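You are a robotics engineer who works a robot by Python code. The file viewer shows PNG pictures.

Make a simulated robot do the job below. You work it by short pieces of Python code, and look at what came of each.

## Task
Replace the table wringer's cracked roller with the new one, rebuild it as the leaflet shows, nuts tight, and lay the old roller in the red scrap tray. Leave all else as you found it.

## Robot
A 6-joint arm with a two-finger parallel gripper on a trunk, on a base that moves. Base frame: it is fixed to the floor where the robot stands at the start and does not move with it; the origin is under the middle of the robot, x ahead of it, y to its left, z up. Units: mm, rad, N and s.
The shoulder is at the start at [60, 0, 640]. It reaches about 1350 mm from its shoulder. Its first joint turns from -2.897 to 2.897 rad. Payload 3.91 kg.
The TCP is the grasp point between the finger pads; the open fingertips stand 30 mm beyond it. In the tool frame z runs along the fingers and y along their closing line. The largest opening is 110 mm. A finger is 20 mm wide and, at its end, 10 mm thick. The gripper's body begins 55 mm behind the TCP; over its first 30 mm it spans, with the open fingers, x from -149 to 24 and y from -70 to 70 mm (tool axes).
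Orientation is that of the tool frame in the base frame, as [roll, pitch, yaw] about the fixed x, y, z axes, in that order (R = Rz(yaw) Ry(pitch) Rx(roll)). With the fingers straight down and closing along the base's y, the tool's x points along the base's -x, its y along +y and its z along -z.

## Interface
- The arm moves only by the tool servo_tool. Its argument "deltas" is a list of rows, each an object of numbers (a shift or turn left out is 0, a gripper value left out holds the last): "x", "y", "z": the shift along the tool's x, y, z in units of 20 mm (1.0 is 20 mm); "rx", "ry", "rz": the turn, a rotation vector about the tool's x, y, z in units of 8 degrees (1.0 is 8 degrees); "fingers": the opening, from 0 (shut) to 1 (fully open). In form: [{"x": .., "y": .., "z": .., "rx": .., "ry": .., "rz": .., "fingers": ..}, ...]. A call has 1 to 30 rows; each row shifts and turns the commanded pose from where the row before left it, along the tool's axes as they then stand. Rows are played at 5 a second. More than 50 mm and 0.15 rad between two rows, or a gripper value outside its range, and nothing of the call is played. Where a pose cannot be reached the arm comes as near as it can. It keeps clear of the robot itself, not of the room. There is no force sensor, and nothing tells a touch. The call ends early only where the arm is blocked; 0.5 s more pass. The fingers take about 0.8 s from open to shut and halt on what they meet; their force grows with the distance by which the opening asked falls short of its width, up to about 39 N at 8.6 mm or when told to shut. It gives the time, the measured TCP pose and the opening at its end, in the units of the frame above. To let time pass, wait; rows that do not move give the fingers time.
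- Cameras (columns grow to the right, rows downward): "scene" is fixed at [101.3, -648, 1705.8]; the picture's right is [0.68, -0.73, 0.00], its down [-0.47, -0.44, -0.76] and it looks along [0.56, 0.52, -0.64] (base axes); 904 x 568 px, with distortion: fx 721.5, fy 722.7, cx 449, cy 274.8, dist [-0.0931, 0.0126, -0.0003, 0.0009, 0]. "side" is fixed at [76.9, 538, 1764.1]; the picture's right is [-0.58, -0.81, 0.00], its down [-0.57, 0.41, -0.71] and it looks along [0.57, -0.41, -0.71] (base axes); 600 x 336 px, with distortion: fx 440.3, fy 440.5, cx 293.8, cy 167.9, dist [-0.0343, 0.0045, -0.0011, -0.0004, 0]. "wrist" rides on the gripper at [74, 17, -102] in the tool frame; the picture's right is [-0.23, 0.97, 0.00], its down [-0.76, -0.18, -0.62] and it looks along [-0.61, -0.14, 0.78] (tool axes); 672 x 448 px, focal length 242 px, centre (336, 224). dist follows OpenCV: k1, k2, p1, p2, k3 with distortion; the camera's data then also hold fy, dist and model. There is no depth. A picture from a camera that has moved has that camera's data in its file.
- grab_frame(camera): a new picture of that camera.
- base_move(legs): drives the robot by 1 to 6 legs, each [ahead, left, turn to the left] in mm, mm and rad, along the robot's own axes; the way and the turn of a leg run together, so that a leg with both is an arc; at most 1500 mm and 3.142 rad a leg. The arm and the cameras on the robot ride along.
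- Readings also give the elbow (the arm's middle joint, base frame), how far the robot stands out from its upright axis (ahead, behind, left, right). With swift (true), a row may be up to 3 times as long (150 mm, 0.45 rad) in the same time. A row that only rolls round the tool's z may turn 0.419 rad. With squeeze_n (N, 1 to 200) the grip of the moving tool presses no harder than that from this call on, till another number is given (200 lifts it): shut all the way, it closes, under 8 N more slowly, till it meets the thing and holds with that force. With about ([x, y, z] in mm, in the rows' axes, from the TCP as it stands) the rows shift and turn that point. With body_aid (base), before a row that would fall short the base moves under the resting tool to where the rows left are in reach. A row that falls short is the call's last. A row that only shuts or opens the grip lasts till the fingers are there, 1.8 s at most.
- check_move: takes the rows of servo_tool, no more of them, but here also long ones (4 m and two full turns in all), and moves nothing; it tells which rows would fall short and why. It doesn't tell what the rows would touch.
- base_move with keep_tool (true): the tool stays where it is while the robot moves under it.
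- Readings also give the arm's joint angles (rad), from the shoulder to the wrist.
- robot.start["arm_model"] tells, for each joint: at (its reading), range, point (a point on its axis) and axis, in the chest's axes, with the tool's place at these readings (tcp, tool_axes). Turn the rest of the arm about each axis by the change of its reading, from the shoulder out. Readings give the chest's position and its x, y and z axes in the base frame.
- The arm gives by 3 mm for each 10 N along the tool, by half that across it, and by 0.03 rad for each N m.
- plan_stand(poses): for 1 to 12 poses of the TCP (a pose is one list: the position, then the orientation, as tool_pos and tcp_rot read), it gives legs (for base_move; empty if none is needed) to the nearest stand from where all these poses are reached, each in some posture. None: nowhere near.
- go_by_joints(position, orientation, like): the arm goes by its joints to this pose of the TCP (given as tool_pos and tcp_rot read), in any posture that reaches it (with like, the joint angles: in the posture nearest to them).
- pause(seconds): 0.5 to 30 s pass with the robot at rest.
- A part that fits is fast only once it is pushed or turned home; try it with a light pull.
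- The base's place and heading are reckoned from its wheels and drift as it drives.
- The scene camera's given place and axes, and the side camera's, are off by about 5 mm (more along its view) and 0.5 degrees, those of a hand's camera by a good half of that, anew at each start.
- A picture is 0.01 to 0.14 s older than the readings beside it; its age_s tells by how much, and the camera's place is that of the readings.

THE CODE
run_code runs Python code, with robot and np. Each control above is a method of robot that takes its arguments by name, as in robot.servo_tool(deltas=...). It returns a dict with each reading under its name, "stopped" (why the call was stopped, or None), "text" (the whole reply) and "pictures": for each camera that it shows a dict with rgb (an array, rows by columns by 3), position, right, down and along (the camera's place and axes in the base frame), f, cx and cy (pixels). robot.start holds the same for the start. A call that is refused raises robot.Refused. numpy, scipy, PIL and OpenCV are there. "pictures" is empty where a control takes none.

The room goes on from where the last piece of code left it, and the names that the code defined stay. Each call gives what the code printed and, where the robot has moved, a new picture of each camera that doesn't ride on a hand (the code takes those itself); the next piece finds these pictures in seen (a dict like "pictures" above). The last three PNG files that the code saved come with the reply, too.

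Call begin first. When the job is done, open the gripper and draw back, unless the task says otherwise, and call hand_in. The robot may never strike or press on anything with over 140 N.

Request:
begin()

```text
The code runs in /workdir/runs/start0.
time_s: 0.0
tool_pos: [297.2, 515.2, 1153.9]
tcp_rot: [3.141, -0.001, 3.14]
opening: 109.9
joint angles: [-1.141, -0.03, 0.0, 1.452, 0.0, 1.717, 1.141]
elbow: [70.8, 24.5, 1234.5]
robot x, y, heading: [-2.0, 1.6, -0.003]
stands out: [449.0, 305.0, 584.0, 305.0]
chest position: [62.1, 1.1, 639.7]
chest axes: [[1.0, 0.0, -0.0017], [0.0, 1.0, -0.0017], [0.0017, 0.0017, 1.0]]
at 0 s; pictures: scene, side
```

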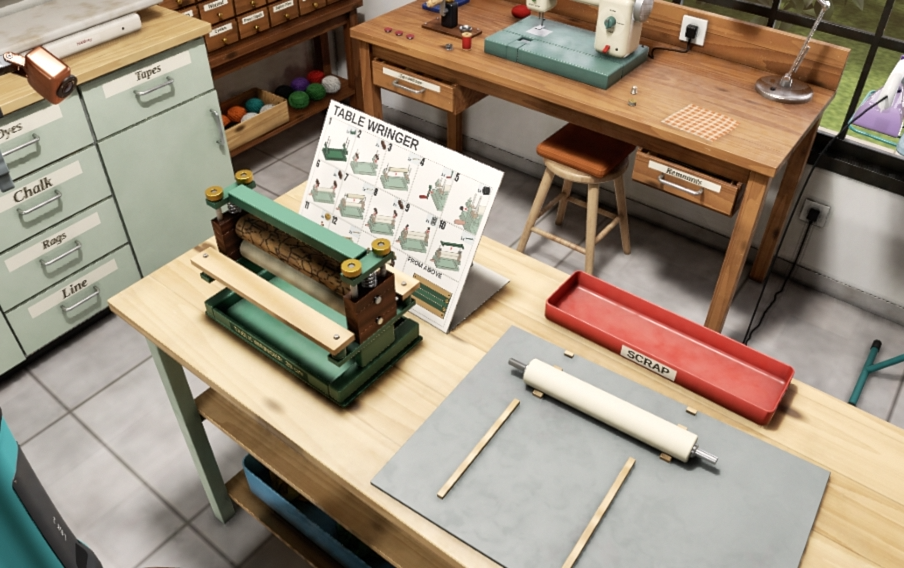

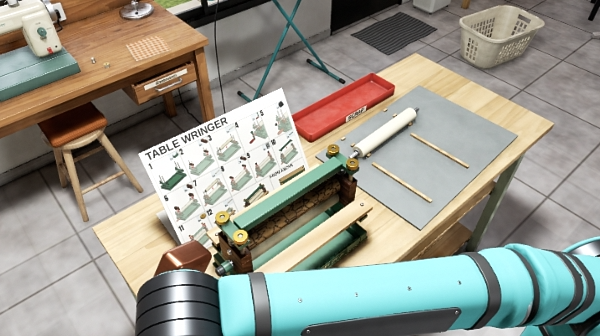

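```python
import numpy as np, cv2
from PIL import Image
s=robot.start
for k,v in s.items():
    if k!='pictures': print(k, v)
for c,p in s['pictures'].items():
    print(c, {k:v for k,v in p.items() if k!='rgb'})
im=s['pictures']['scene']['rgb']
Image.fromarray(im[80:420,170:530]).resize((1440,1360),Image.LANCZOS).save('a.png')
w=robot.grab_frame(camera='wrist')
print(w.keys(), w['text'])
Image.fromarray(w['pictures']['wrist']['rgb']).save('w.png')
print({k:v for k,v in w['pictures']['wrist'].items() if k!='rgb'})
import os; print(os.listdir('.'))
```

```text
stopped None
text time_s: 0.0
tool_pos: [297.2, 515.2, 1153.9]
tcp_rot: [3.141, -0.001, 3.14]
opening: 109.9
joint angles: [-1.141, -0.03, 0.0, 1.452, 0.0, 1.717, 1.141]
elbow: [70.8, 24.5, 1234.5]
robot x, y, heading: [-2.0, 1.6, -0.003]
stands out: [449.0, 305.0, 584.0, 305.0]
chest position: [62.1, 1.1, 639.7]
chest axes: [[1.0, 0.0, -0.0017], [0.0, 1.0, -0.0017], [0.0017, 0.0017, 1.0]]
time_s 0.0
tool_pos [297.2, 515.2, 1153.9]
tcp_rot [3.141, -0.001, 3.14]
opening 109.9
joint angles [-1.141, -0.03, 0.0, 1.452, 0.0, 1.717, 1.141]
elbow [70.8, 24.5, 1234.5]
robot x, y, heading [-2.0, 1.6, -0.003]
stands out [449.0, 305.0, 584.0, 305.0]
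chest position [62.1, 1.1, 639.7]
chest axes [[1.0, 0.0, -0.0017], [0.0, 1.0, -0.0017], [0.0017, 0.0017, 1.0]]
arm_model {'at': [-1.14057, -0.02897, 0.0, 1.45176, 0.00017, 1.71705, 1.1411], 'range': [[-2.86234, 2.86234], [-1.46608, 2.05949], [0.0, 0.0], [0.03491, 2.56563], [-2.86234, 2.86234], [-2.00713, 2.00713], [-3.00197, 3.00197]], 'point': [[-0.9, -0.8, -149.4], [-1.1, -1.1, 0.6], [-3.6, -6.1, 178.4], [10.0, 24.3, 594.6], [79.2, 175.4, 666.5], [232.6, 509.8, 722.2], [232.8, 510.1, 652.2]], 'axis': [[0.0017, 0.0017, -1.0], [-0.9089, 0.417, -0.0009], [0.0, 0.0, 0.0], [-0.9089, 0.417, -0.0009], [0.4122, 0.8987, 0.1496], [-0.9089, 0.417, -0.0007], [0.0023, 0.0033, -1.0]], 'slides': [False, False, False, False, False, False, False], 'tcp': [233.1, 510.5, 517.2], 'tool_axes': [[-1.0, 0.0004, -0.0023], [0.0004, 1.0, 0.0033], [0.0023, 0.0033, -1.0]]}
scene {'position': array([ 101.3, -648. , 1705.8]), 'right': array([ 0.6805, -0.7328,  0.    ]), 'down': array([-0.472 , -0.4383, -0.7649]), 'along': array([ 0.5605,  0.5205, -0.6441]), 'f': 721.5, 'cx': 449.0, 'cy': 274.8, 'fy': 722.7, 'dist': array([-0.0931,  0.0126, -0.0003,  0.0009,  0.    ]), 'model': 'radial', 'age_s': 0.097}
wrist {'position': array([ 223.8,  532.3, 1254.9]), 'right': array([2.280e-01, 9.736e-01, 6.000e-04]), 'down': array([ 0.7619, -0.1789,  0.6225]), 'along': array([ 0.6062, -0.1416, -0.7826]), 'f': 241.5, 'cx': 336.0, 'cy': 224.0, 'age_s': 0.112}
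side {'position': array([  76.9,  538. , 1764.1]), 'right': array([-0.5845, -0.8114,  0.    ]), 'down': array([-0.5745,  0.4139, -0.7061]), 'along': array([ 0.5729, -0.4127, -0.7081]), 'f': 440.3, 'cx': 293.8, 'cy': 167.9, 'fy': 440.5, 'dist': array([-0.0343,  0.0045, -0.0011, -0.0004,  0.    ]), 'model': 'radial', 'age_s': 0.104}
dict_keys(['stopped', 'text', 'taken', 'pictures']) taken
{'position': array([ 223.8,  532.3, 1254.9]), 'right': array([2.280e-01, 9.736e-01, 6.000e-04]), 'down': array([ 0.7619, -0.1789,  0.6225]), 'along': array([ 0.6062, -0.1416, -0.7826]), 'f': 241.5, 'cx': 336.0, 'cy': 224.0, 'age_s': 0.112}
['now.json', '.link', '.new', 'a.png', '.mark', 'w.png', '.shown', 'printed.txt', 'pics']
at 0 s; pictures: a.png, w.png
```

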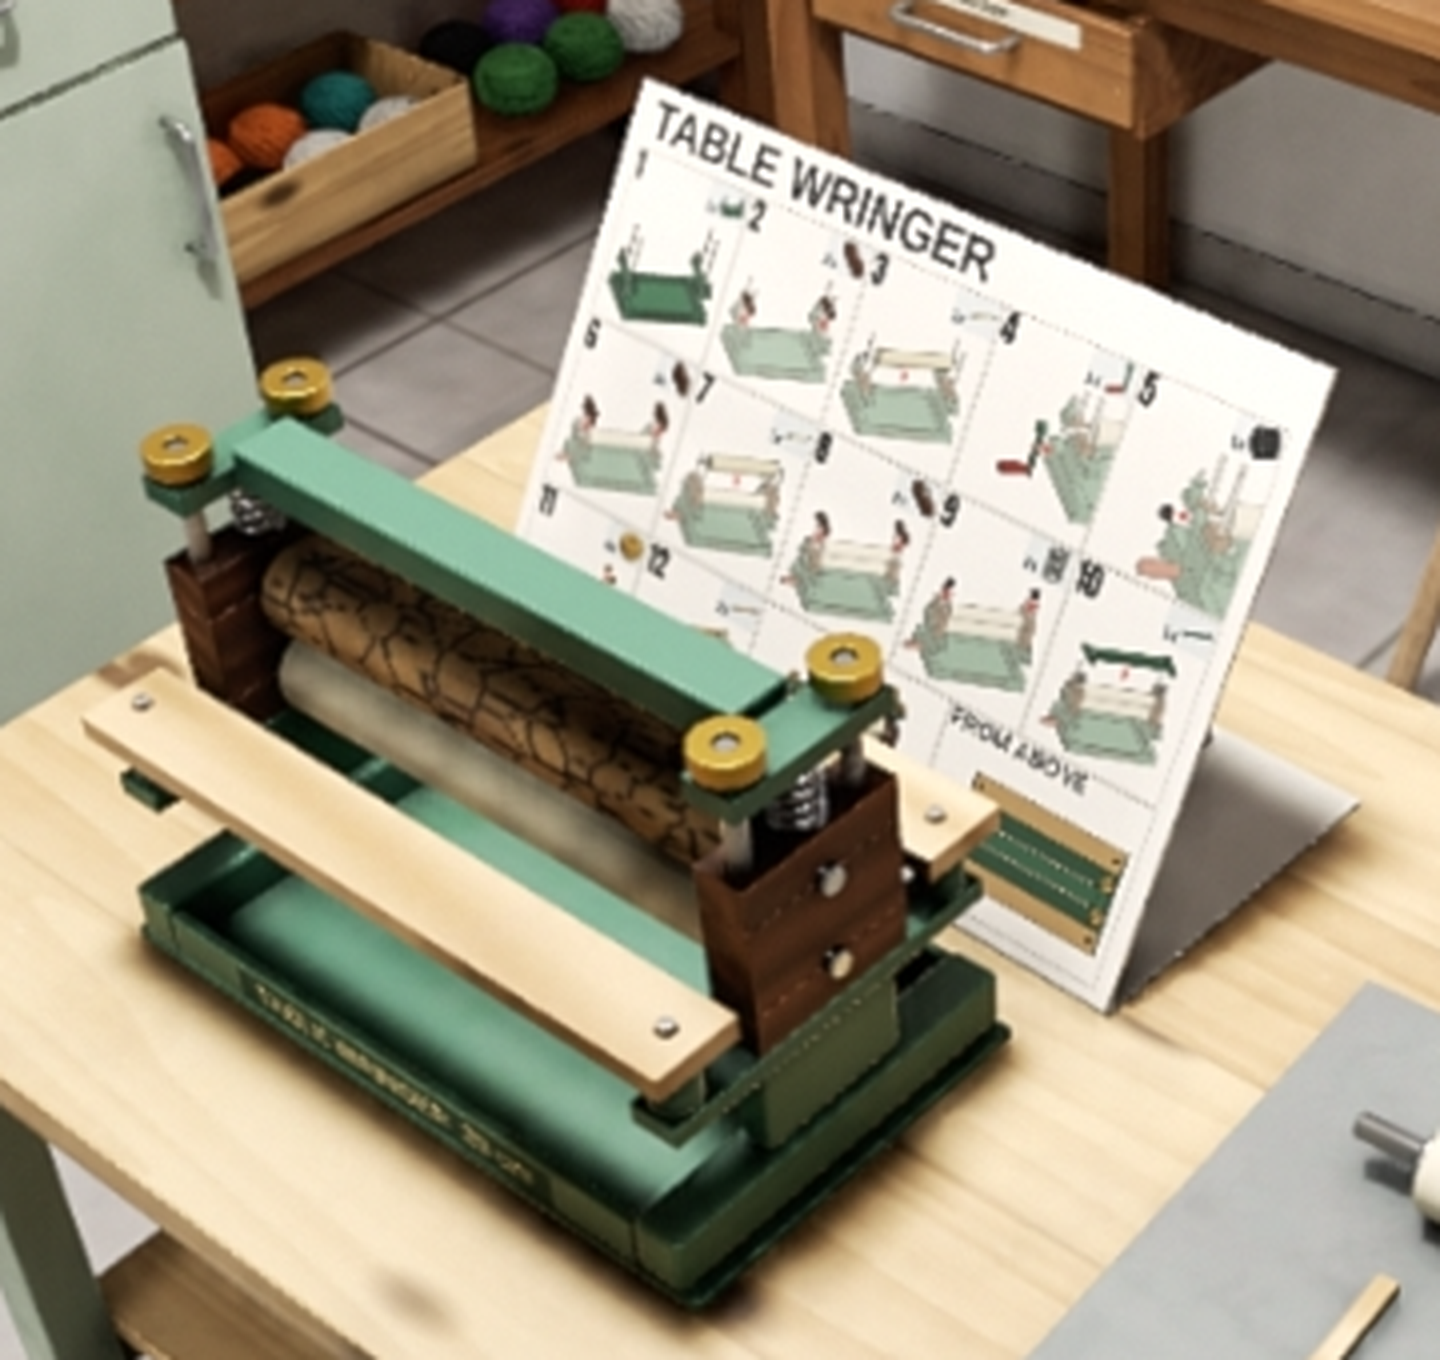

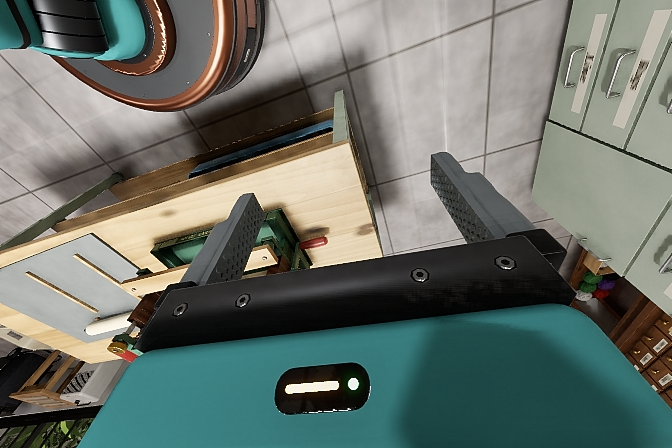

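```python
from scipy.spatial.transform import Rotation as Rot
import time
def Rm(rpy): return Rot.from_euler('xyz',rpy).as_matrix()
def rpy_of(R): return Rot.from_matrix(R).as_euler('xyz')
def camK(c):
    return np.array([[c['f'],0,c['cx']],[0,c.get('fy',c['f']),c['cy']],[0,0,1.]]), np.array(c.get('dist',np.zeros(5)),float)
def camR(c):
    M=np.array([c['right'],c['down'],c['along']],float)
    u,_,vt=np.linalg.svd(M); return u@vt
def ray(c,uv):
    K,d=camK(c)
    n=cv2.undistortPoints(np.array([[uv]],float),K,d)[0,0]
    v=camR(c).T@np.array([n[0],n[1],1.]); return np.array(c['position'],float), v/np.linalg.norm(v)
def proj(c,P):
    K,d=camK(c); P=np.atleast_2d(np.array(P,float))
    Q=(P-np.array(c['position']))@camR(c).T
    return cv2.projectPoints(Q,np.zeros(3),np.zeros(3),K,d)[0][:,0]
def tri(obs):
    A=np.zeros((3,3));b=np.zeros(3);rs=[]
    for c,uv in obs:
        o,v=ray(c,uv);M=np.eye(3)-np.outer(v,v);A+=M;b+=M@o;rs.append((o,M))
    p=np.linalg.solve(A,b)
    return p,[round(float(np.linalg.norm(M@(p-o))),1) for o,M in rs]
def onz(c,uv,z):
    o,v=ray(c,uv);return o+v*(z-o[2])/v[2]
def crop(im,box,sc,name,grid=0):
    x0,y0,x1,y1=[int(round(b)) for b in box]
    I=Image.fromarray(im).crop((x0,y0,x1,y1)).resize((int((x1-x0)*sc),int((y1-y0)*sc)),Image.BICUBIC)
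    a=np.array(I)
    if grid:
        for x in range((x0//grid+1)*grid,x1,grid):
            X=int((x-x0+.5)*sc); cv2.line(a,(X,0),(X,10),(255,0,255),1); cv2.putText(a,str(x),(X+2,20),0,.4,(255,0,255),1)
        for y in range((y0//grid+1)*grid,y1,grid):
            Y=int((y-y0+.5)*sc); cv2.line(a,(0,Y),(10,Y),(255,0,255),1); cv2.putText(a,str(y),(12,Y+4),0,.4,(255,0,255),1)
        for x in range((x0//grid+1)*grid,x1,grid):
            for y in range((y0//grid+1)*grid,y1,grid):
                cv2.circle(a,(int((x-x0+.5)*sc),int((y-y0+.5)*sc)),1,(255,0,255),-1)
    if name: Image.fromarray(a).save(name)
    return a
np.set_printoptions(precision=2,suppress=True,linewidth=150)
S0=s['pictures']['scene'];D0=s['pictures']['side']
pts={'nutNL':((214,192.5),(240.5,236)),'nutFL':((244,175),(223,217)),'nutNR':((351.5,266),(352.5,163)),'nutFR':((381,244),(333,149)),
'matNL':((371,483),(423,229)),'matFL':((513,325),(316,157)),'matFR':((830,473),(419,85)),
'tableFL':((305,180),(93,227)),'leafTL':((332,99),(139,151)),'leafTR':((504,172),(282,88)),
'stickL_near':((441,496),(431,201)),'stickL_far':((517,401),(374,165)),'stickR_far':((632,460),(412,134)),'rollR':((717,461),(417,109))}
for k,(a,b) in pts.items(): print(k,*tri([(S0,a),(D0,b)]))
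crop(D0['rgb'],(130,70,430,300),5,'a.png',20)
```

```text
nutNL [ 565.31  317.78 1044.84] [0.2, 0.2]
nutFL [ 628.48  322.6  1046.29] [1.3, 1.3]
nutNR [ 591.47   -0.43 1047.46] [1.2, 1.2]
nutFR [ 655.31    5.92 1047.65] [1.4, 1.4]
matNL [ 457.18 -162.1   814.74] [2.7, 2.7]
matFL [ 851.33 -103.91  810.83] [3.6, 3.6]
matFR [ 924.16 -651.63  817.66] [0.1, 0.1]
tableFL [928.46 555.53 825.38] [29.3, 29.3]
leafTL [ 889.32  393.59 1071.27] [1.8, 1.8]
leafTR [ 908.95  -21.34 1068.85] [0.9, 0.9]
stickL_near [ 509.55 -251.78  818.3 ] [1.9, 1.9]
stickL_far [ 714.5  -221.92  817.87] [4.4, 4.4]
stickR_far [ 741.82 -418.7   821.99] [1.8, 1.8]
rollR [ 813.86 -516.15  835.89] [1.5, 1.5]
at 0 s; pictures: a.png
```

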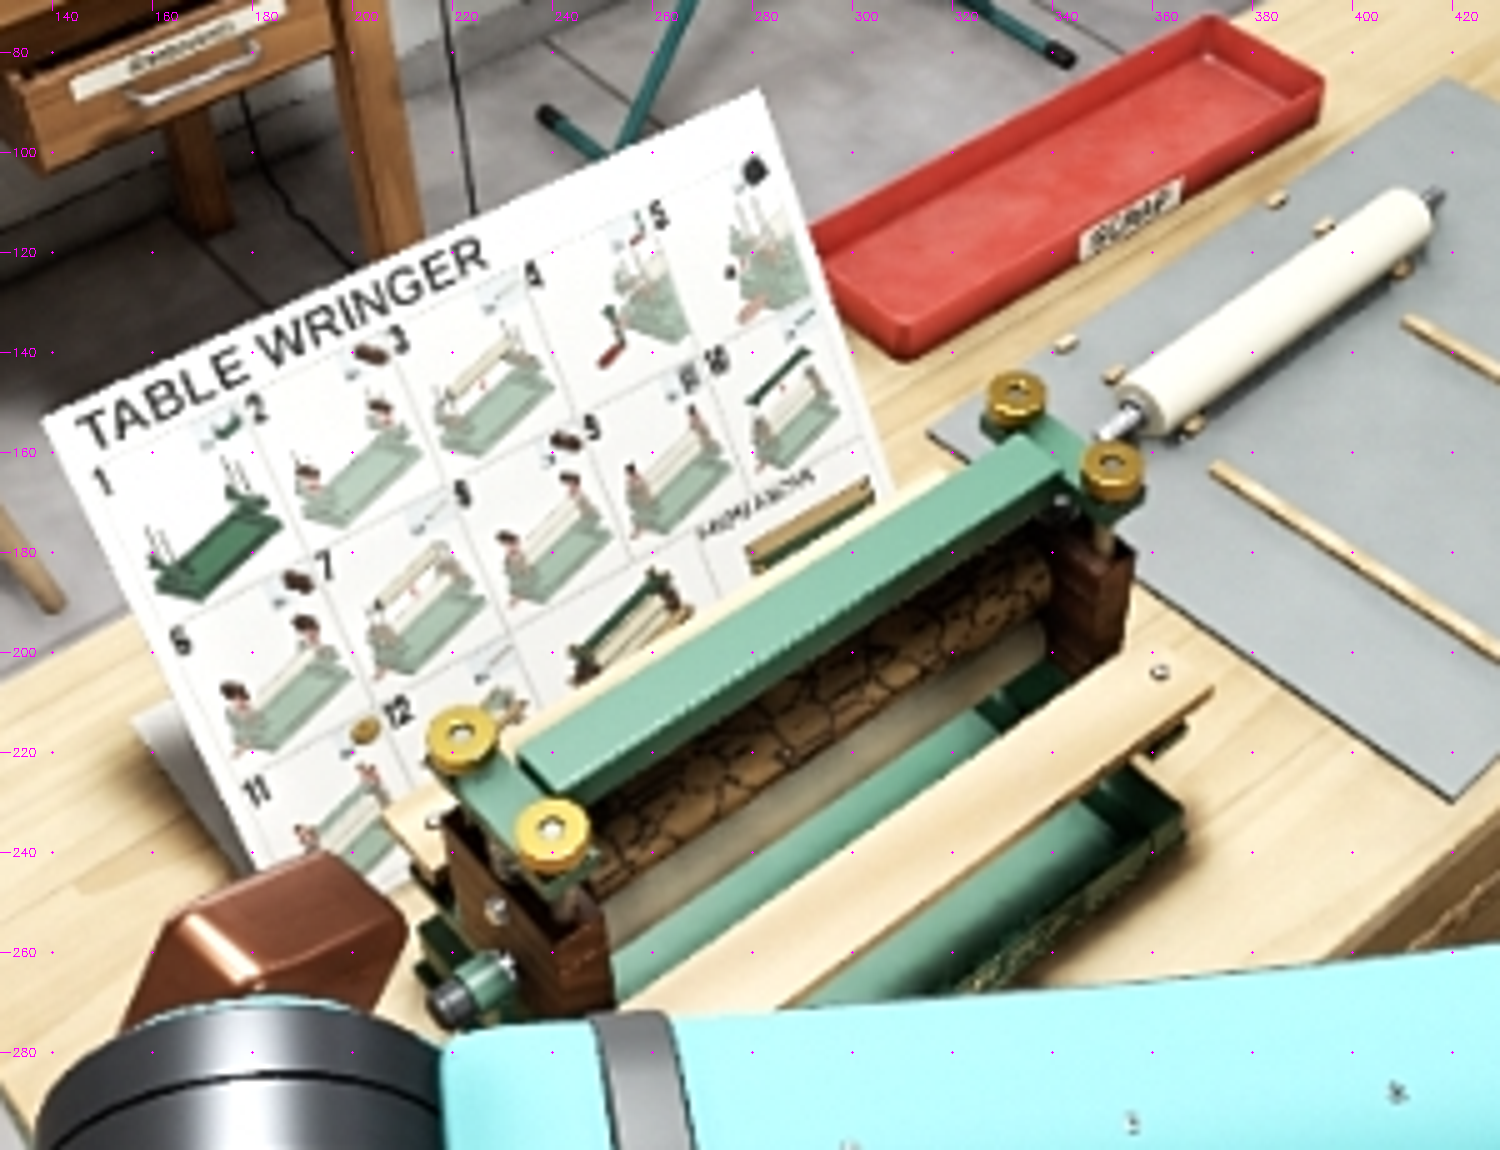

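```python
class St: pass
st=St(); st.r=s; st.p=np.array(s['tool_pos'],float); st.R=Rm(s['tcp_rot'])   # commanded
def meas(r=None):
    r=r or st.r
    return np.array(r['tool_pos'],float),Rm(r['tcp_rot'])
def Rz(a): return Rot.from_euler('z',a,degrees=True).as_matrix()
def Ry(a): return Rot.from_euler('y',a,degrees=True).as_matrix()
def Rx(a): return Rot.from_euler('x',a,degrees=True).as_matrix()
DOWN=np.diag([-1.,1,-1])
def rows_to(p0,R0,p1,R1,step=30,astep=0.12,nmin=1,ease=False):
    rv=Rot.from_matrix(R0.T@R1).as_rotvec()
    n=int(max(nmin,np.ceil(np.linalg.norm(p1-p0)/step),np.ceil(np.linalg.norm(rv)/astep)))
    rows=[];R=R0
    for i in range(n):
        d=R.T@(p1-p0)/n/20; w=rv/n/np.radians(8)
        rows.append(dict(x=float(d[0]),y=float(d[1]),z=float(d[2]),rx=float(w[0]),ry=float(w[1]),rz=float(w[2])))
        R=R@Rot.from_rotvec(rv/n).as_matrix()
    return rows
def play(rows,**kw):
    for i in range(0,len(rows),30):
        r=robot.servo_tool(deltas=rows[i:i+30],**kw); st.r=r
        if r['stopped']:
            print('STOPPED',r['stopped']); st.p,st.R=meas(); return False
    return True
def rep(t=''):
    p,R=meas()
    print(t,'t',st.r['time_s'],'pos',p,'rpy',st.r['tcp_rot'],'open',st.r['opening'],'err',p-st.p,'aerr',np.degrees(Rot.from_matrix(R@st.R.T).as_rotvec()),'j',st.r['joint angles'])
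def move(p=None,R=None,step=30,astep=0.12,f=None,quiet=False,**kw):
    p=st.p.copy() if p is None else np.array(p,float); R=st.R if R is None else R
    rows=rows_to(st.p,st.R,p,R,step,astep)
    if f is not None:
        for q in rows: q['fingers']=f/110
    st.p,st.R=p,R
    ok=play(rows,**kw)
    if not quiet: rep()
    return ok
def wrist(name=None,sc=2):
    c=robot.grab_frame(camera='wrist')['pictures']['wrist']
    if name: Image.fromarray(c['rgb']).resize((int(672*sc),int(448*sc)),Image.BICUBIC).save(name)
    return c
print(onz(S0,(447,333),812),onz(S0,(509,282),812))
p1=np.array([600,180,1250.]); R1=Ry(-25)@DOWN
print(R1)
rows=rows_to(st.p,st.R,p1,R1)
print(robot.check_move(deltas=rows)['text'])
move([297,515,1250]); move(p1,R1)
print(st.r['text'])
c=wrist('w.png')
```

```text
[760.58 -30.97 812.  ] [941.16 -23.78 812.  ]
[[-0.91  0.    0.42]
 [ 0.    1.    0.  ]
 [-0.42  0.   -0.91]]
every row is in reach
 t 2.1 pos [ 294.1  514.1 1250.4] rpy [3.141, -0.001, 3.14] open 109.9 err [-2.9 -0.9  0.4] aerr [0. 0. 0.] j [-1.143, 0.026, 0.0, 1.206, 0.0, 1.909, 1.143]
 t 5.8 pos [ 599.1  177.3 1248.9] rpy [-3.135, 0.432, -3.133] open 109.9 err [-0.9 -2.7 -1.1] aerr [-0.34  0.25  0.33] j [-0.375, -0.122, 0.0, 1.4, -0.159, 1.459, 0.354]
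time_s: 5.8
tool_pos: [599.1, 177.3, 1248.9]
tcp_rot: [-3.135, 0.432, -3.133]
opening: 109.9
joint angles: [-0.375, -0.122, 0.0, 1.4, -0.159, 1.459, 0.354]
elbow: [35.4, -12.2, 1231.7]
joints allow a turn about the tool's z of: [2.618, -3.316]
robot x, y, heading: [-2.0, 1.6, -0.003]
stands out: [709.0, 305.0, 305.0, 305.0]
chest position: [60.4, 0.1, 639.5]
chest axes: [[1.0, 0.0, -0.0022], [0.0, 1.0, -0.0005], [0.0022, 0.0005, 1.0]]
at 6 s; pictures: scene, side, w.png
```

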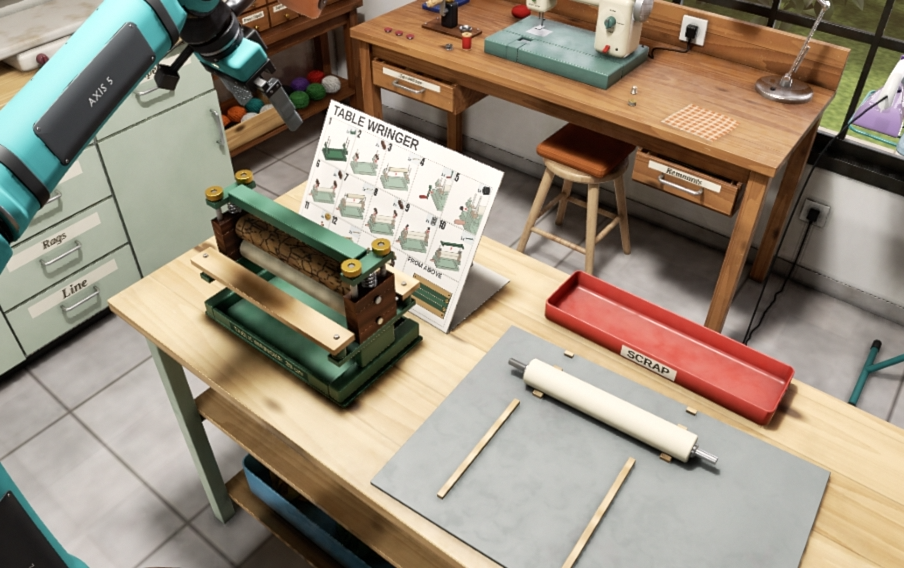

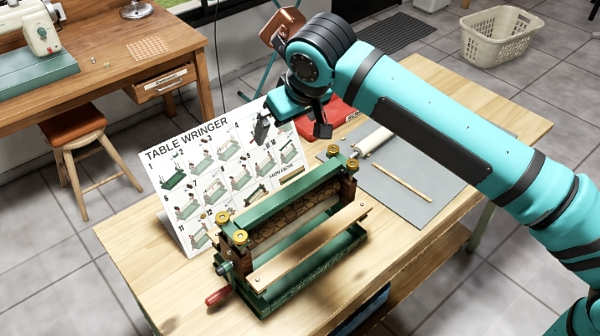

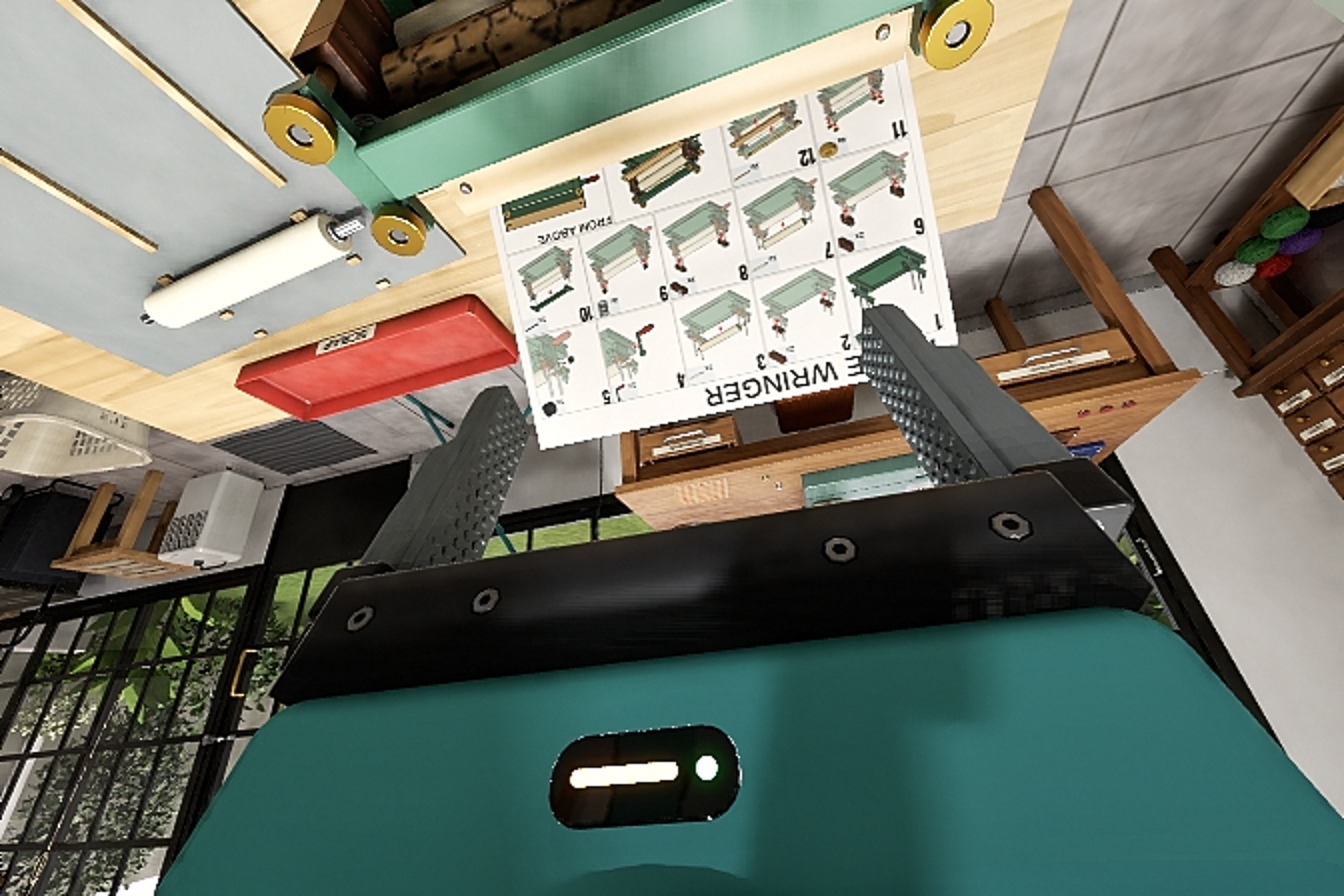

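```python
LTL=np.array([889.3,393.6,1071.]);LTR=np.array([909,-21.3,1069.]);LBR=np.array([760.6,-31,812.])
def rect(c,O,ex,ey,w,h,ppm):
    u,v=np.meshgrid(np.arange(int(w*ppm))/ppm,np.arange(int(h*ppm))/ppm)
    P=O+u[...,None]*ex+v[...,None]*ey
    Q=(P-np.array(c['position']))@camR(c).T
    K,d=camK(c); x=Q[...,0]/Q[...,2]; y=Q[...,1]/Q[...,2]; r2=x*x+y*y
    k=1+d[0]*r2+d[1]*r2*r2
    xx=x*k+2*d[2]*x*y+d[3]*(r2+2*x*x); yy=y*k+d[2]*(r2+2*y*y)+2*d[3]*x*y
    mx=K[0,0]*xx+K[0,2]; my=K[1,1]*yy+K[1,2]; mx[Q[...,2]<=0]=-100
    return cv2.remap(c['rgb'],mx.astype('f4'),my.astype('f4'),cv2.INTER_CUBIC)
ex=(LTR-LTL);ex/=np.linalg.norm(ex);ey=(LBR-LTR);ey/=np.linalg.norm(ey)
R1=Ry(-18)@DOWN
move([790,290,1180],R1); 
L=[]
for i,y in enumerate([290,170,60]):
    move([805,y,1070],R1,step=20); c=wrist(); L.append(c)
    Image.fromarray(rect(c,LTL,ex,ey,420,305,3.5)).save(f'l{i}.png')
```

```text
t 8.2 pos [ 786.1  288.  1180.4] rpy [3.141, 0.317, -3.137] open 109.9 err [-3.9 -2.   0.4] aerr [ 0.03 -0.16  0.27] j [-0.412, 0.262, 0.0, 1.065, -0.124, 1.518, 0.394]
 t 9.8 pos [ 801.7  290.7 1070.6] rpy [3.139, 0.317, -3.137] open 109.9 err [-3.3  0.7  0.6] aerr [ 0.14 -0.16  0.31] j [-0.405, 0.243, 0.0, 1.293, -0.126, 1.307, 0.415]
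 t 11.6 pos [ 806.   170.1 1071.5] rpy [3.139, 0.317, -3.137] open 109.9 err [1.  0.1 1.5] aerr [ 0.14 -0.16  0.31] j [-0.244, 0.178, 0.0, 1.377, -0.075, 1.272, 0.251]
 t 13.8 pos [ 804.8   58.8 1072.3] rpy [3.139, 0.317, -3.137] open 109.9 err [-0.2 -1.2  2.3] aerr [ 0.14 -0.16  0.31] j [-0.087, 0.147, 0.0, 1.417, -0.024, 1.257, 0.086]
at 14 s; pictures: scene, side, l0.png, l1.png, l2.png
```

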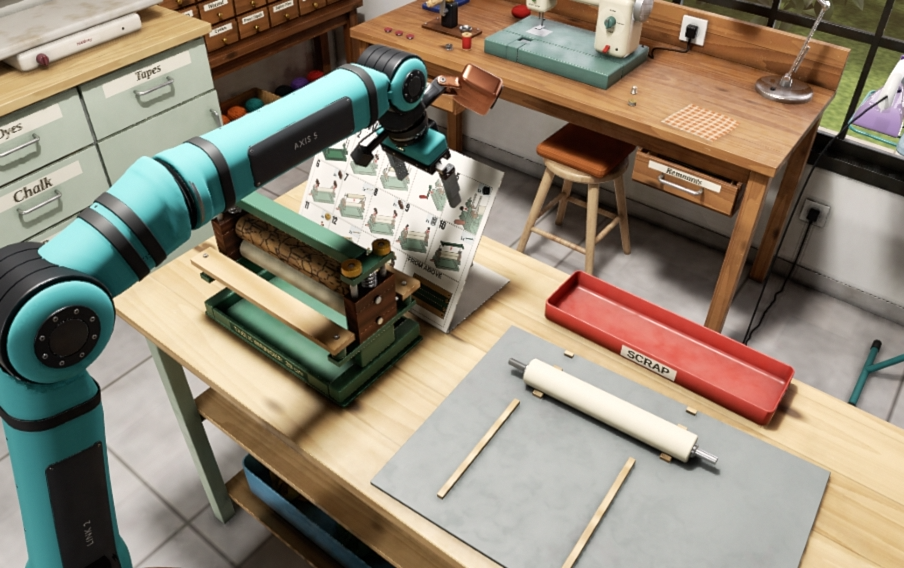

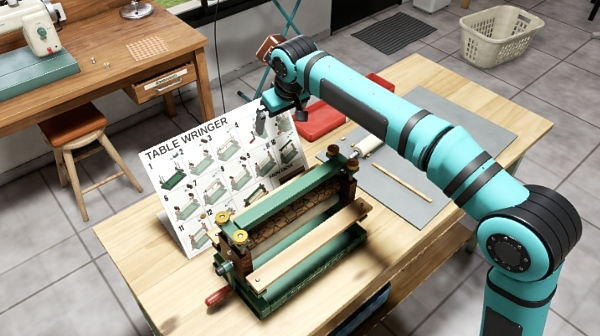

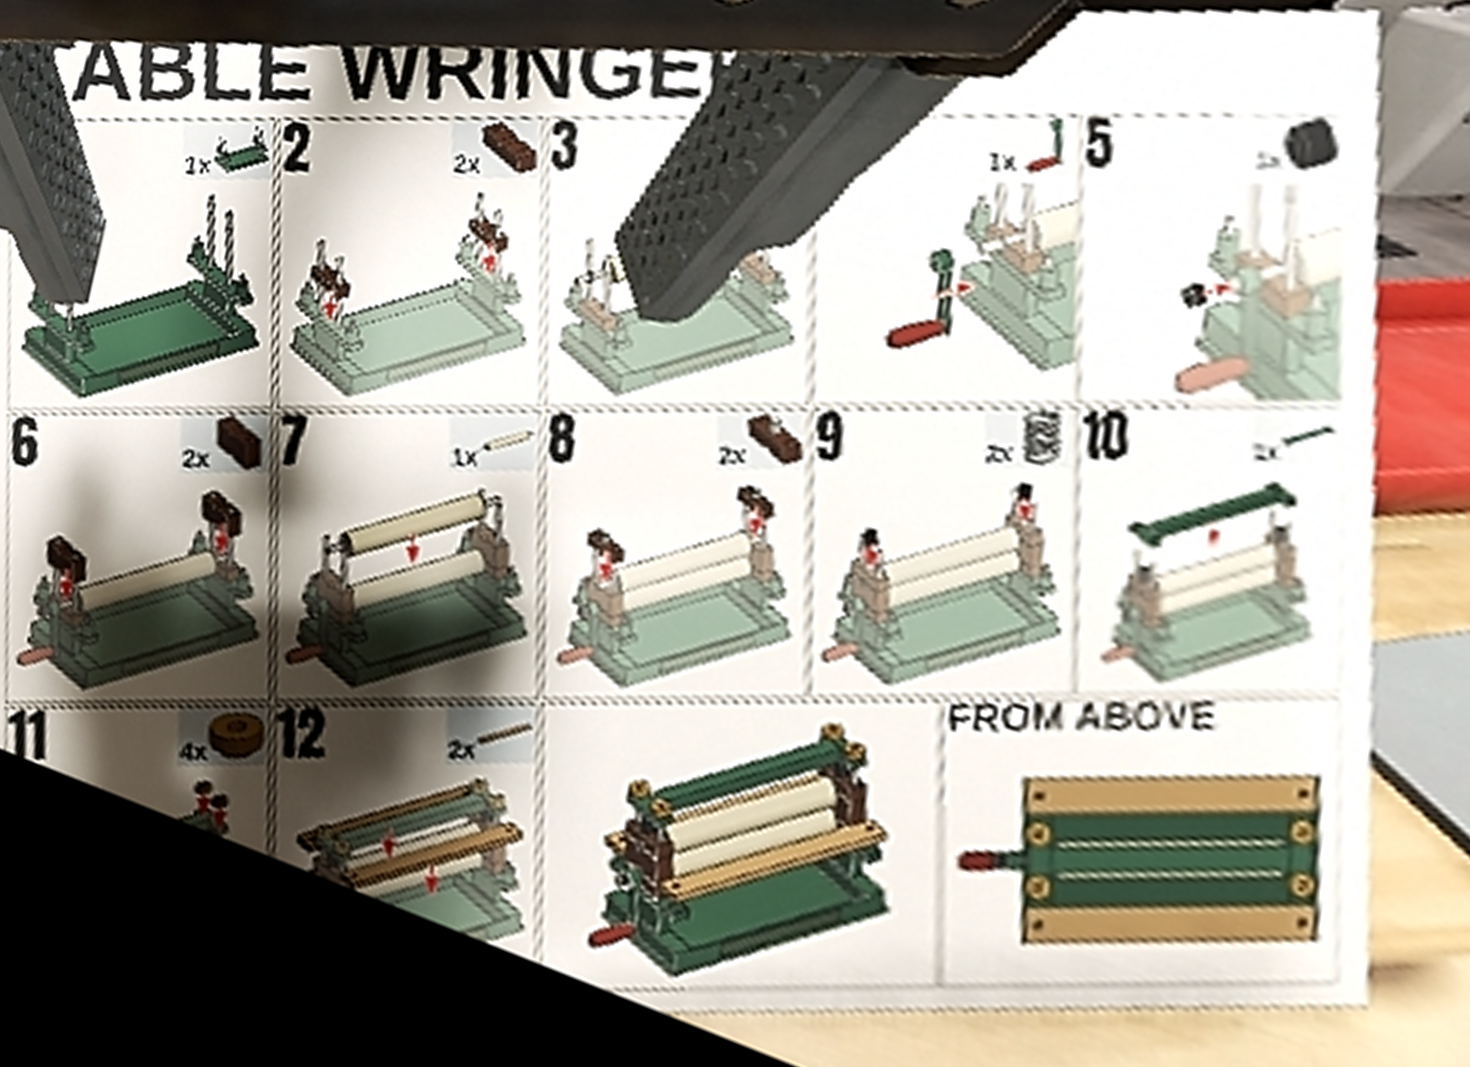

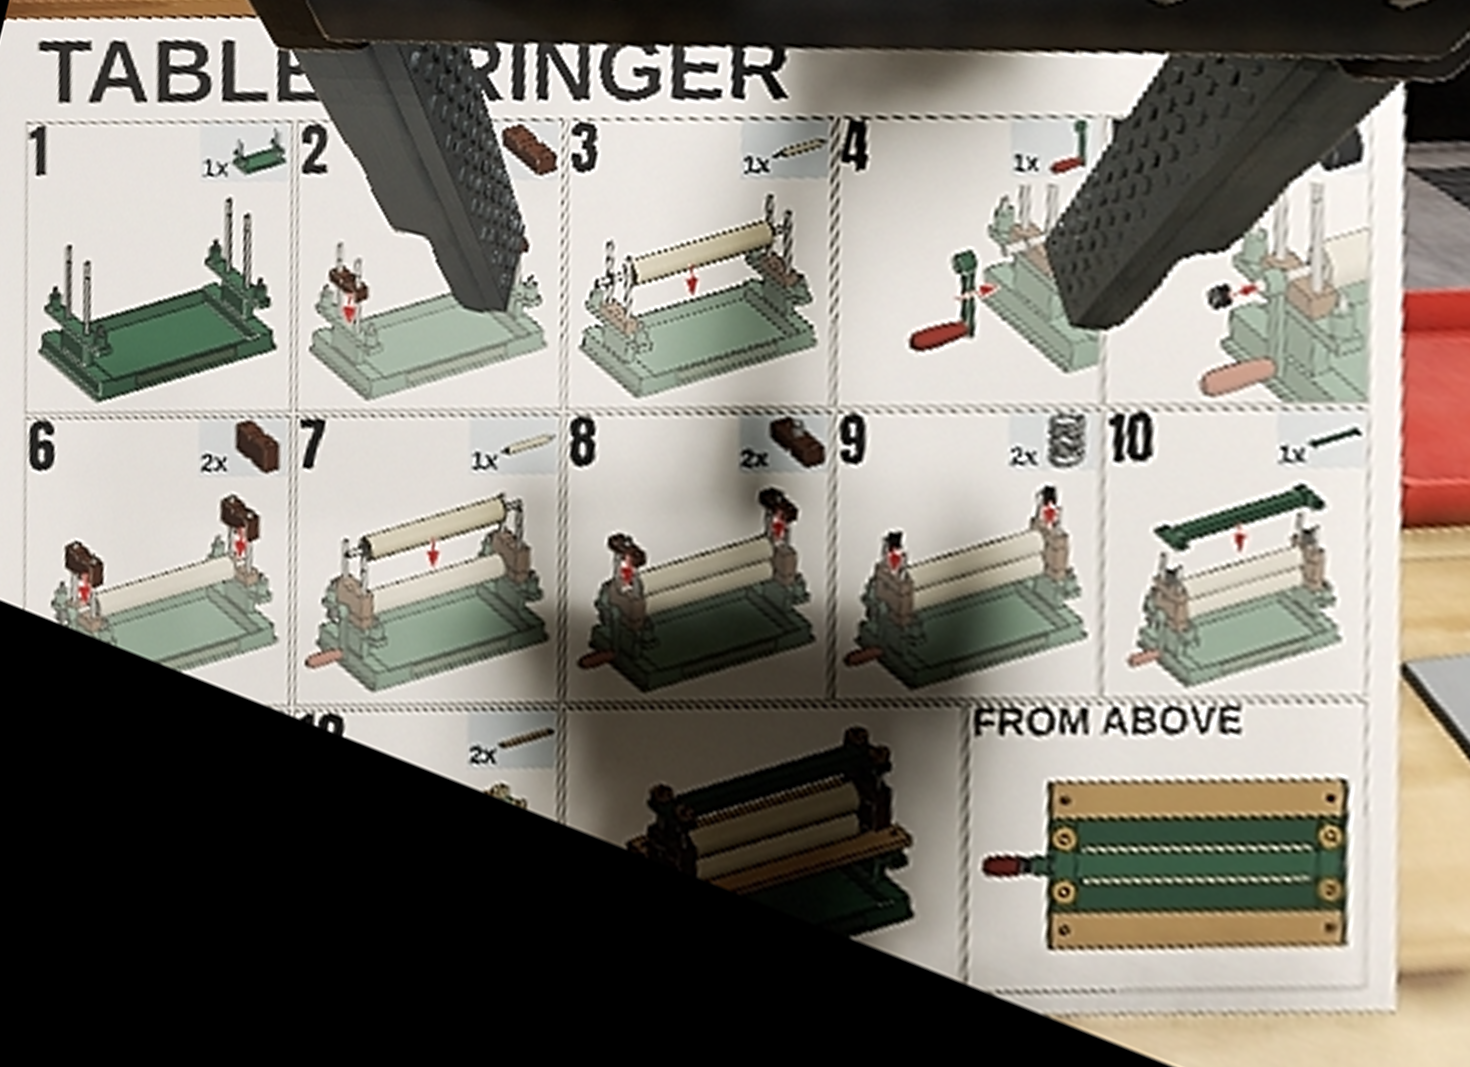

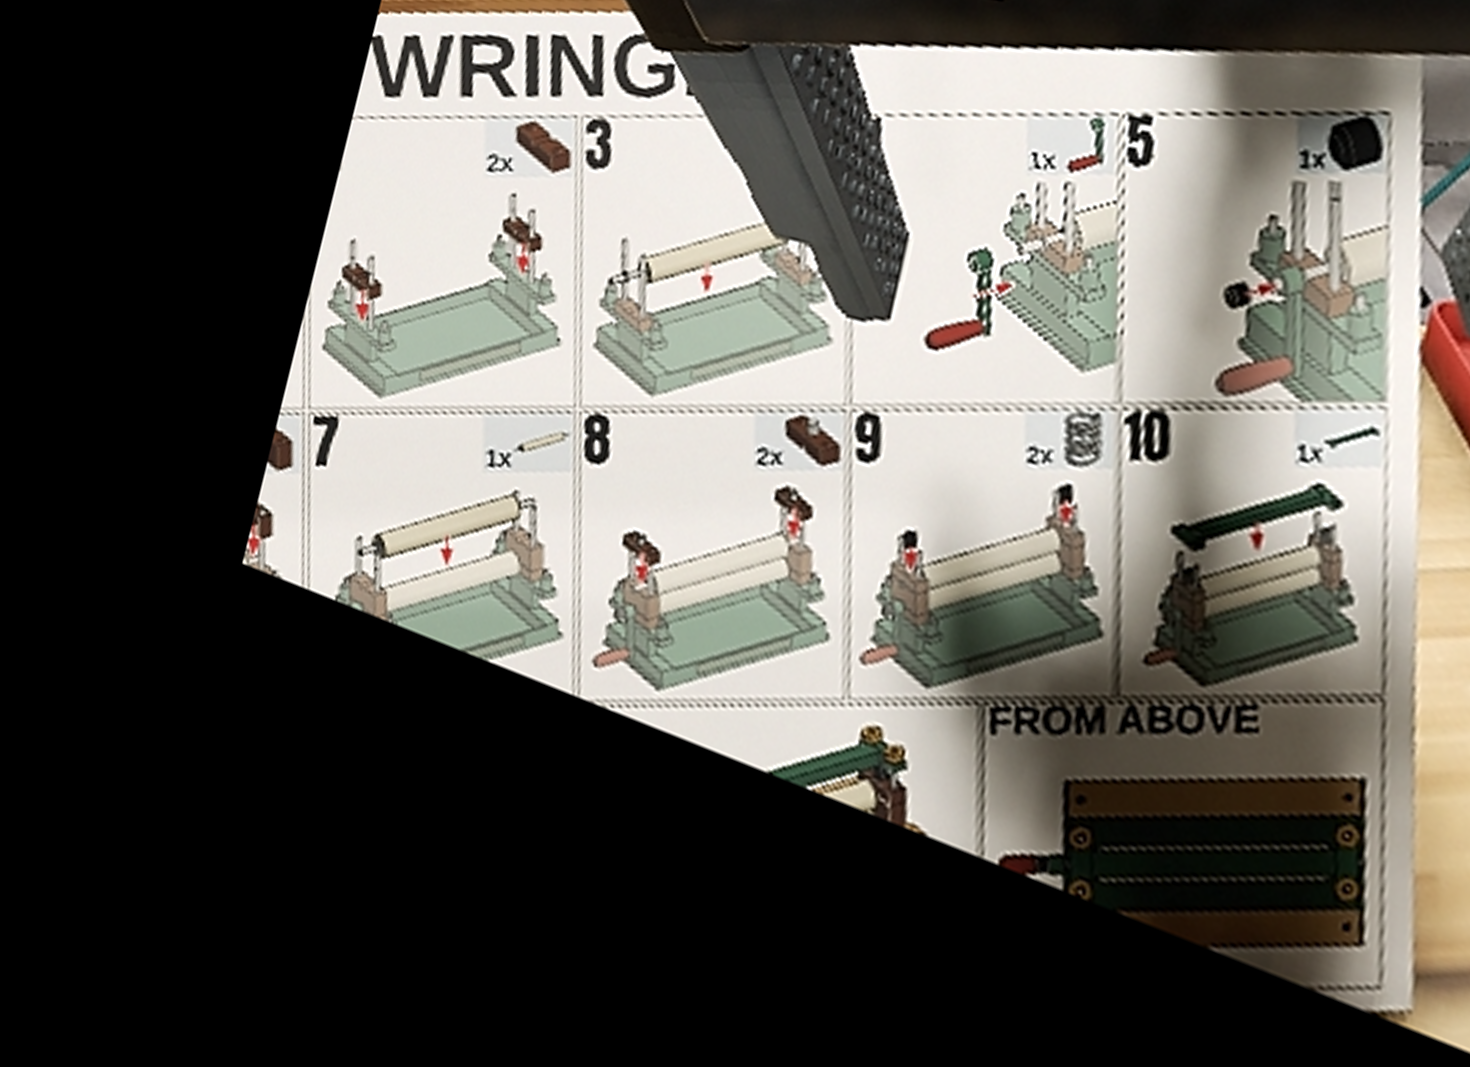

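```python
move([790,60,1180]); 
move([600,0,1150],DOWN)
c0=wrist('w.png')
def shift(a,b,box=(150,0,520,150)):
    x0,y0,x1,y1=box
    A=cv2.cvtColor(a['rgb'][y0:y1,x0:x1],cv2.COLOR_RGB2GRAY).astype('f4');B=cv2.cvtColor(b['rgb'][y0:y1,x0:x1],cv2.COLOR_RGB2GRAY).astype('f4')
    W=np.eye(2,3,dtype='f4')
    cc,W=cv2.findTransformECC(A,B,W,cv2.MOTION_TRANSLATION,(3,100,1e-5),None,5)
    return W[:,2]
for d in [(30,0,0),(-30,0,0),(0,30,0),(0,-30,0),(0,0,30),(0,0,30)]:
    p=st.p.copy(); move(p+d,quiet=True); move(p); c=wrist(); print('   ',shift(c0,c),c['position'],st.r['chest position'])
for i in range(2):
    st.r=robot.pause(seconds=1); rep(); c=wrist(); print('   ',shift(c0,c),c['position'])
```

```text
t 15.1 pos [ 790.3   60.8 1181.2] rpy [3.139, 0.317, -3.137] open 109.9 err [0.3 0.8 1.2] aerr [ 0.14 -0.16  0.31] j [-0.089, 0.157, 0.0, 1.203, -0.024, 1.463, 0.084]
 t 17.0 pos [ 600.     0.1 1151.7] rpy [3.141, 0.001, -3.137] open 109.9 err [0.  0.1 1.7] aerr [ 0.03 -0.06  0.26] j [0.002, -0.075, 0.0, 1.504, 0.002, 1.71, -0.007]
 t 18.7 pos [ 599.9   -2.3 1150.1] rpy [3.141, -0.001, -3.137] open 109.9 err [-0.1 -2.3  0.1] aerr [0.03 0.06 0.26] j [0.003, -0.075, 0.0, 1.504, 0.002, 1.71, -0.007]
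    [ 0.2  -0.08] [ 527.1   15.4 1253.2] [61.6, 0.3, 640.1]
 t 20.5 pos [ 599.5   -2.4 1150.2] rpy [3.141, 0.001, -3.137] open 109.9 err [-0.5 -2.4  0.2] aerr [ 0.03 -0.06  0.26] j [0.005, -0.075, 0.0, 1.504, 0.002, 1.71, -0.01]
    [1.65 0.85] [ 526.    14.5 1252.7] [61.3, 0.3, 640.1]
 t 22.0 pos [ 599.9   -1.1 1152.1] rpy [3.141, 0.001, -3.137] open 109.9 err [-0.1 -1.1  2.1] aerr [ 0.03 -0.06  0.26] j [0.002, -0.077, 0.0, 1.504, 0.002, 1.71, -0.007]
    [-0.07  0.91] [ 525.8   16.1 1253.2] [61.5, 0.3, 640.1]
 t 23.5 pos [ 599.9   -1.6 1148.3] rpy [-3.139, 0.001, -3.137] open 109.9 err [-0.1 -1.6 -1.7] aerr [-0.15 -0.06  0.26] j [0.002, -0.075, 0.0, 1.508, -0.002, 1.707, -0.009]
    [1.36 0.19] [ 526.8   15.3 1251.5] [61.5, 0.4, 640.1]
 t 25.2 pos [ 600.    -0.8 1150.1] rpy [3.14, -0.003, -3.137] open 109.9 err [ 0.  -0.8  0.1] aerr [0.09 0.17 0.26] j [0.002, -0.075, 0.0, 1.506, 0.002, 1.71, -0.005]
    [-0.1  1. ] [ 525.8   16.4 1251.5] [61.5, 0.3, 640.1]
 t 26.5 pos [ 598.7   -1.3 1150.2] rpy [3.14, -0.003, -3.137] open 109.9 err [-1.3 -1.3  0.2] aerr [0.09 0.17 0.26] j [0.002, -0.077, 0.0, 1.506, 0.002, 1.712, -0.007]
    [0.69 1.77] [ 525.1   15.6 1252.7] [61.4, 0.3, 640.1]
 t 27.5 pos [ 599.    -1.3 1150.3] rpy [3.14, -0.001, -3.137] open 109.9 err [-1.  -1.3  0.3] aerr [0.09 0.06 0.26] j [0.002, -0.077, 0.0, 1.506, 0.002, 1.712, -0.007]
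    [0.63 1.42] [ 525.4   15.6 1252.7]
 t 28.5 pos [ 599.    -1.3 1150.3] rpy [3.14, -0.003, -3.137] open 109.9 err [-1.  -1.3  0.3] aerr [0.09 0.17 0.26] j [0.002, -0.077, 0.0, 1.506, 0.002, 1.712, -0.007]
    [0.61 1.42] [ 525.4   15.6 1252.7]
at 28 s; pictures: scene, side, w.png
```

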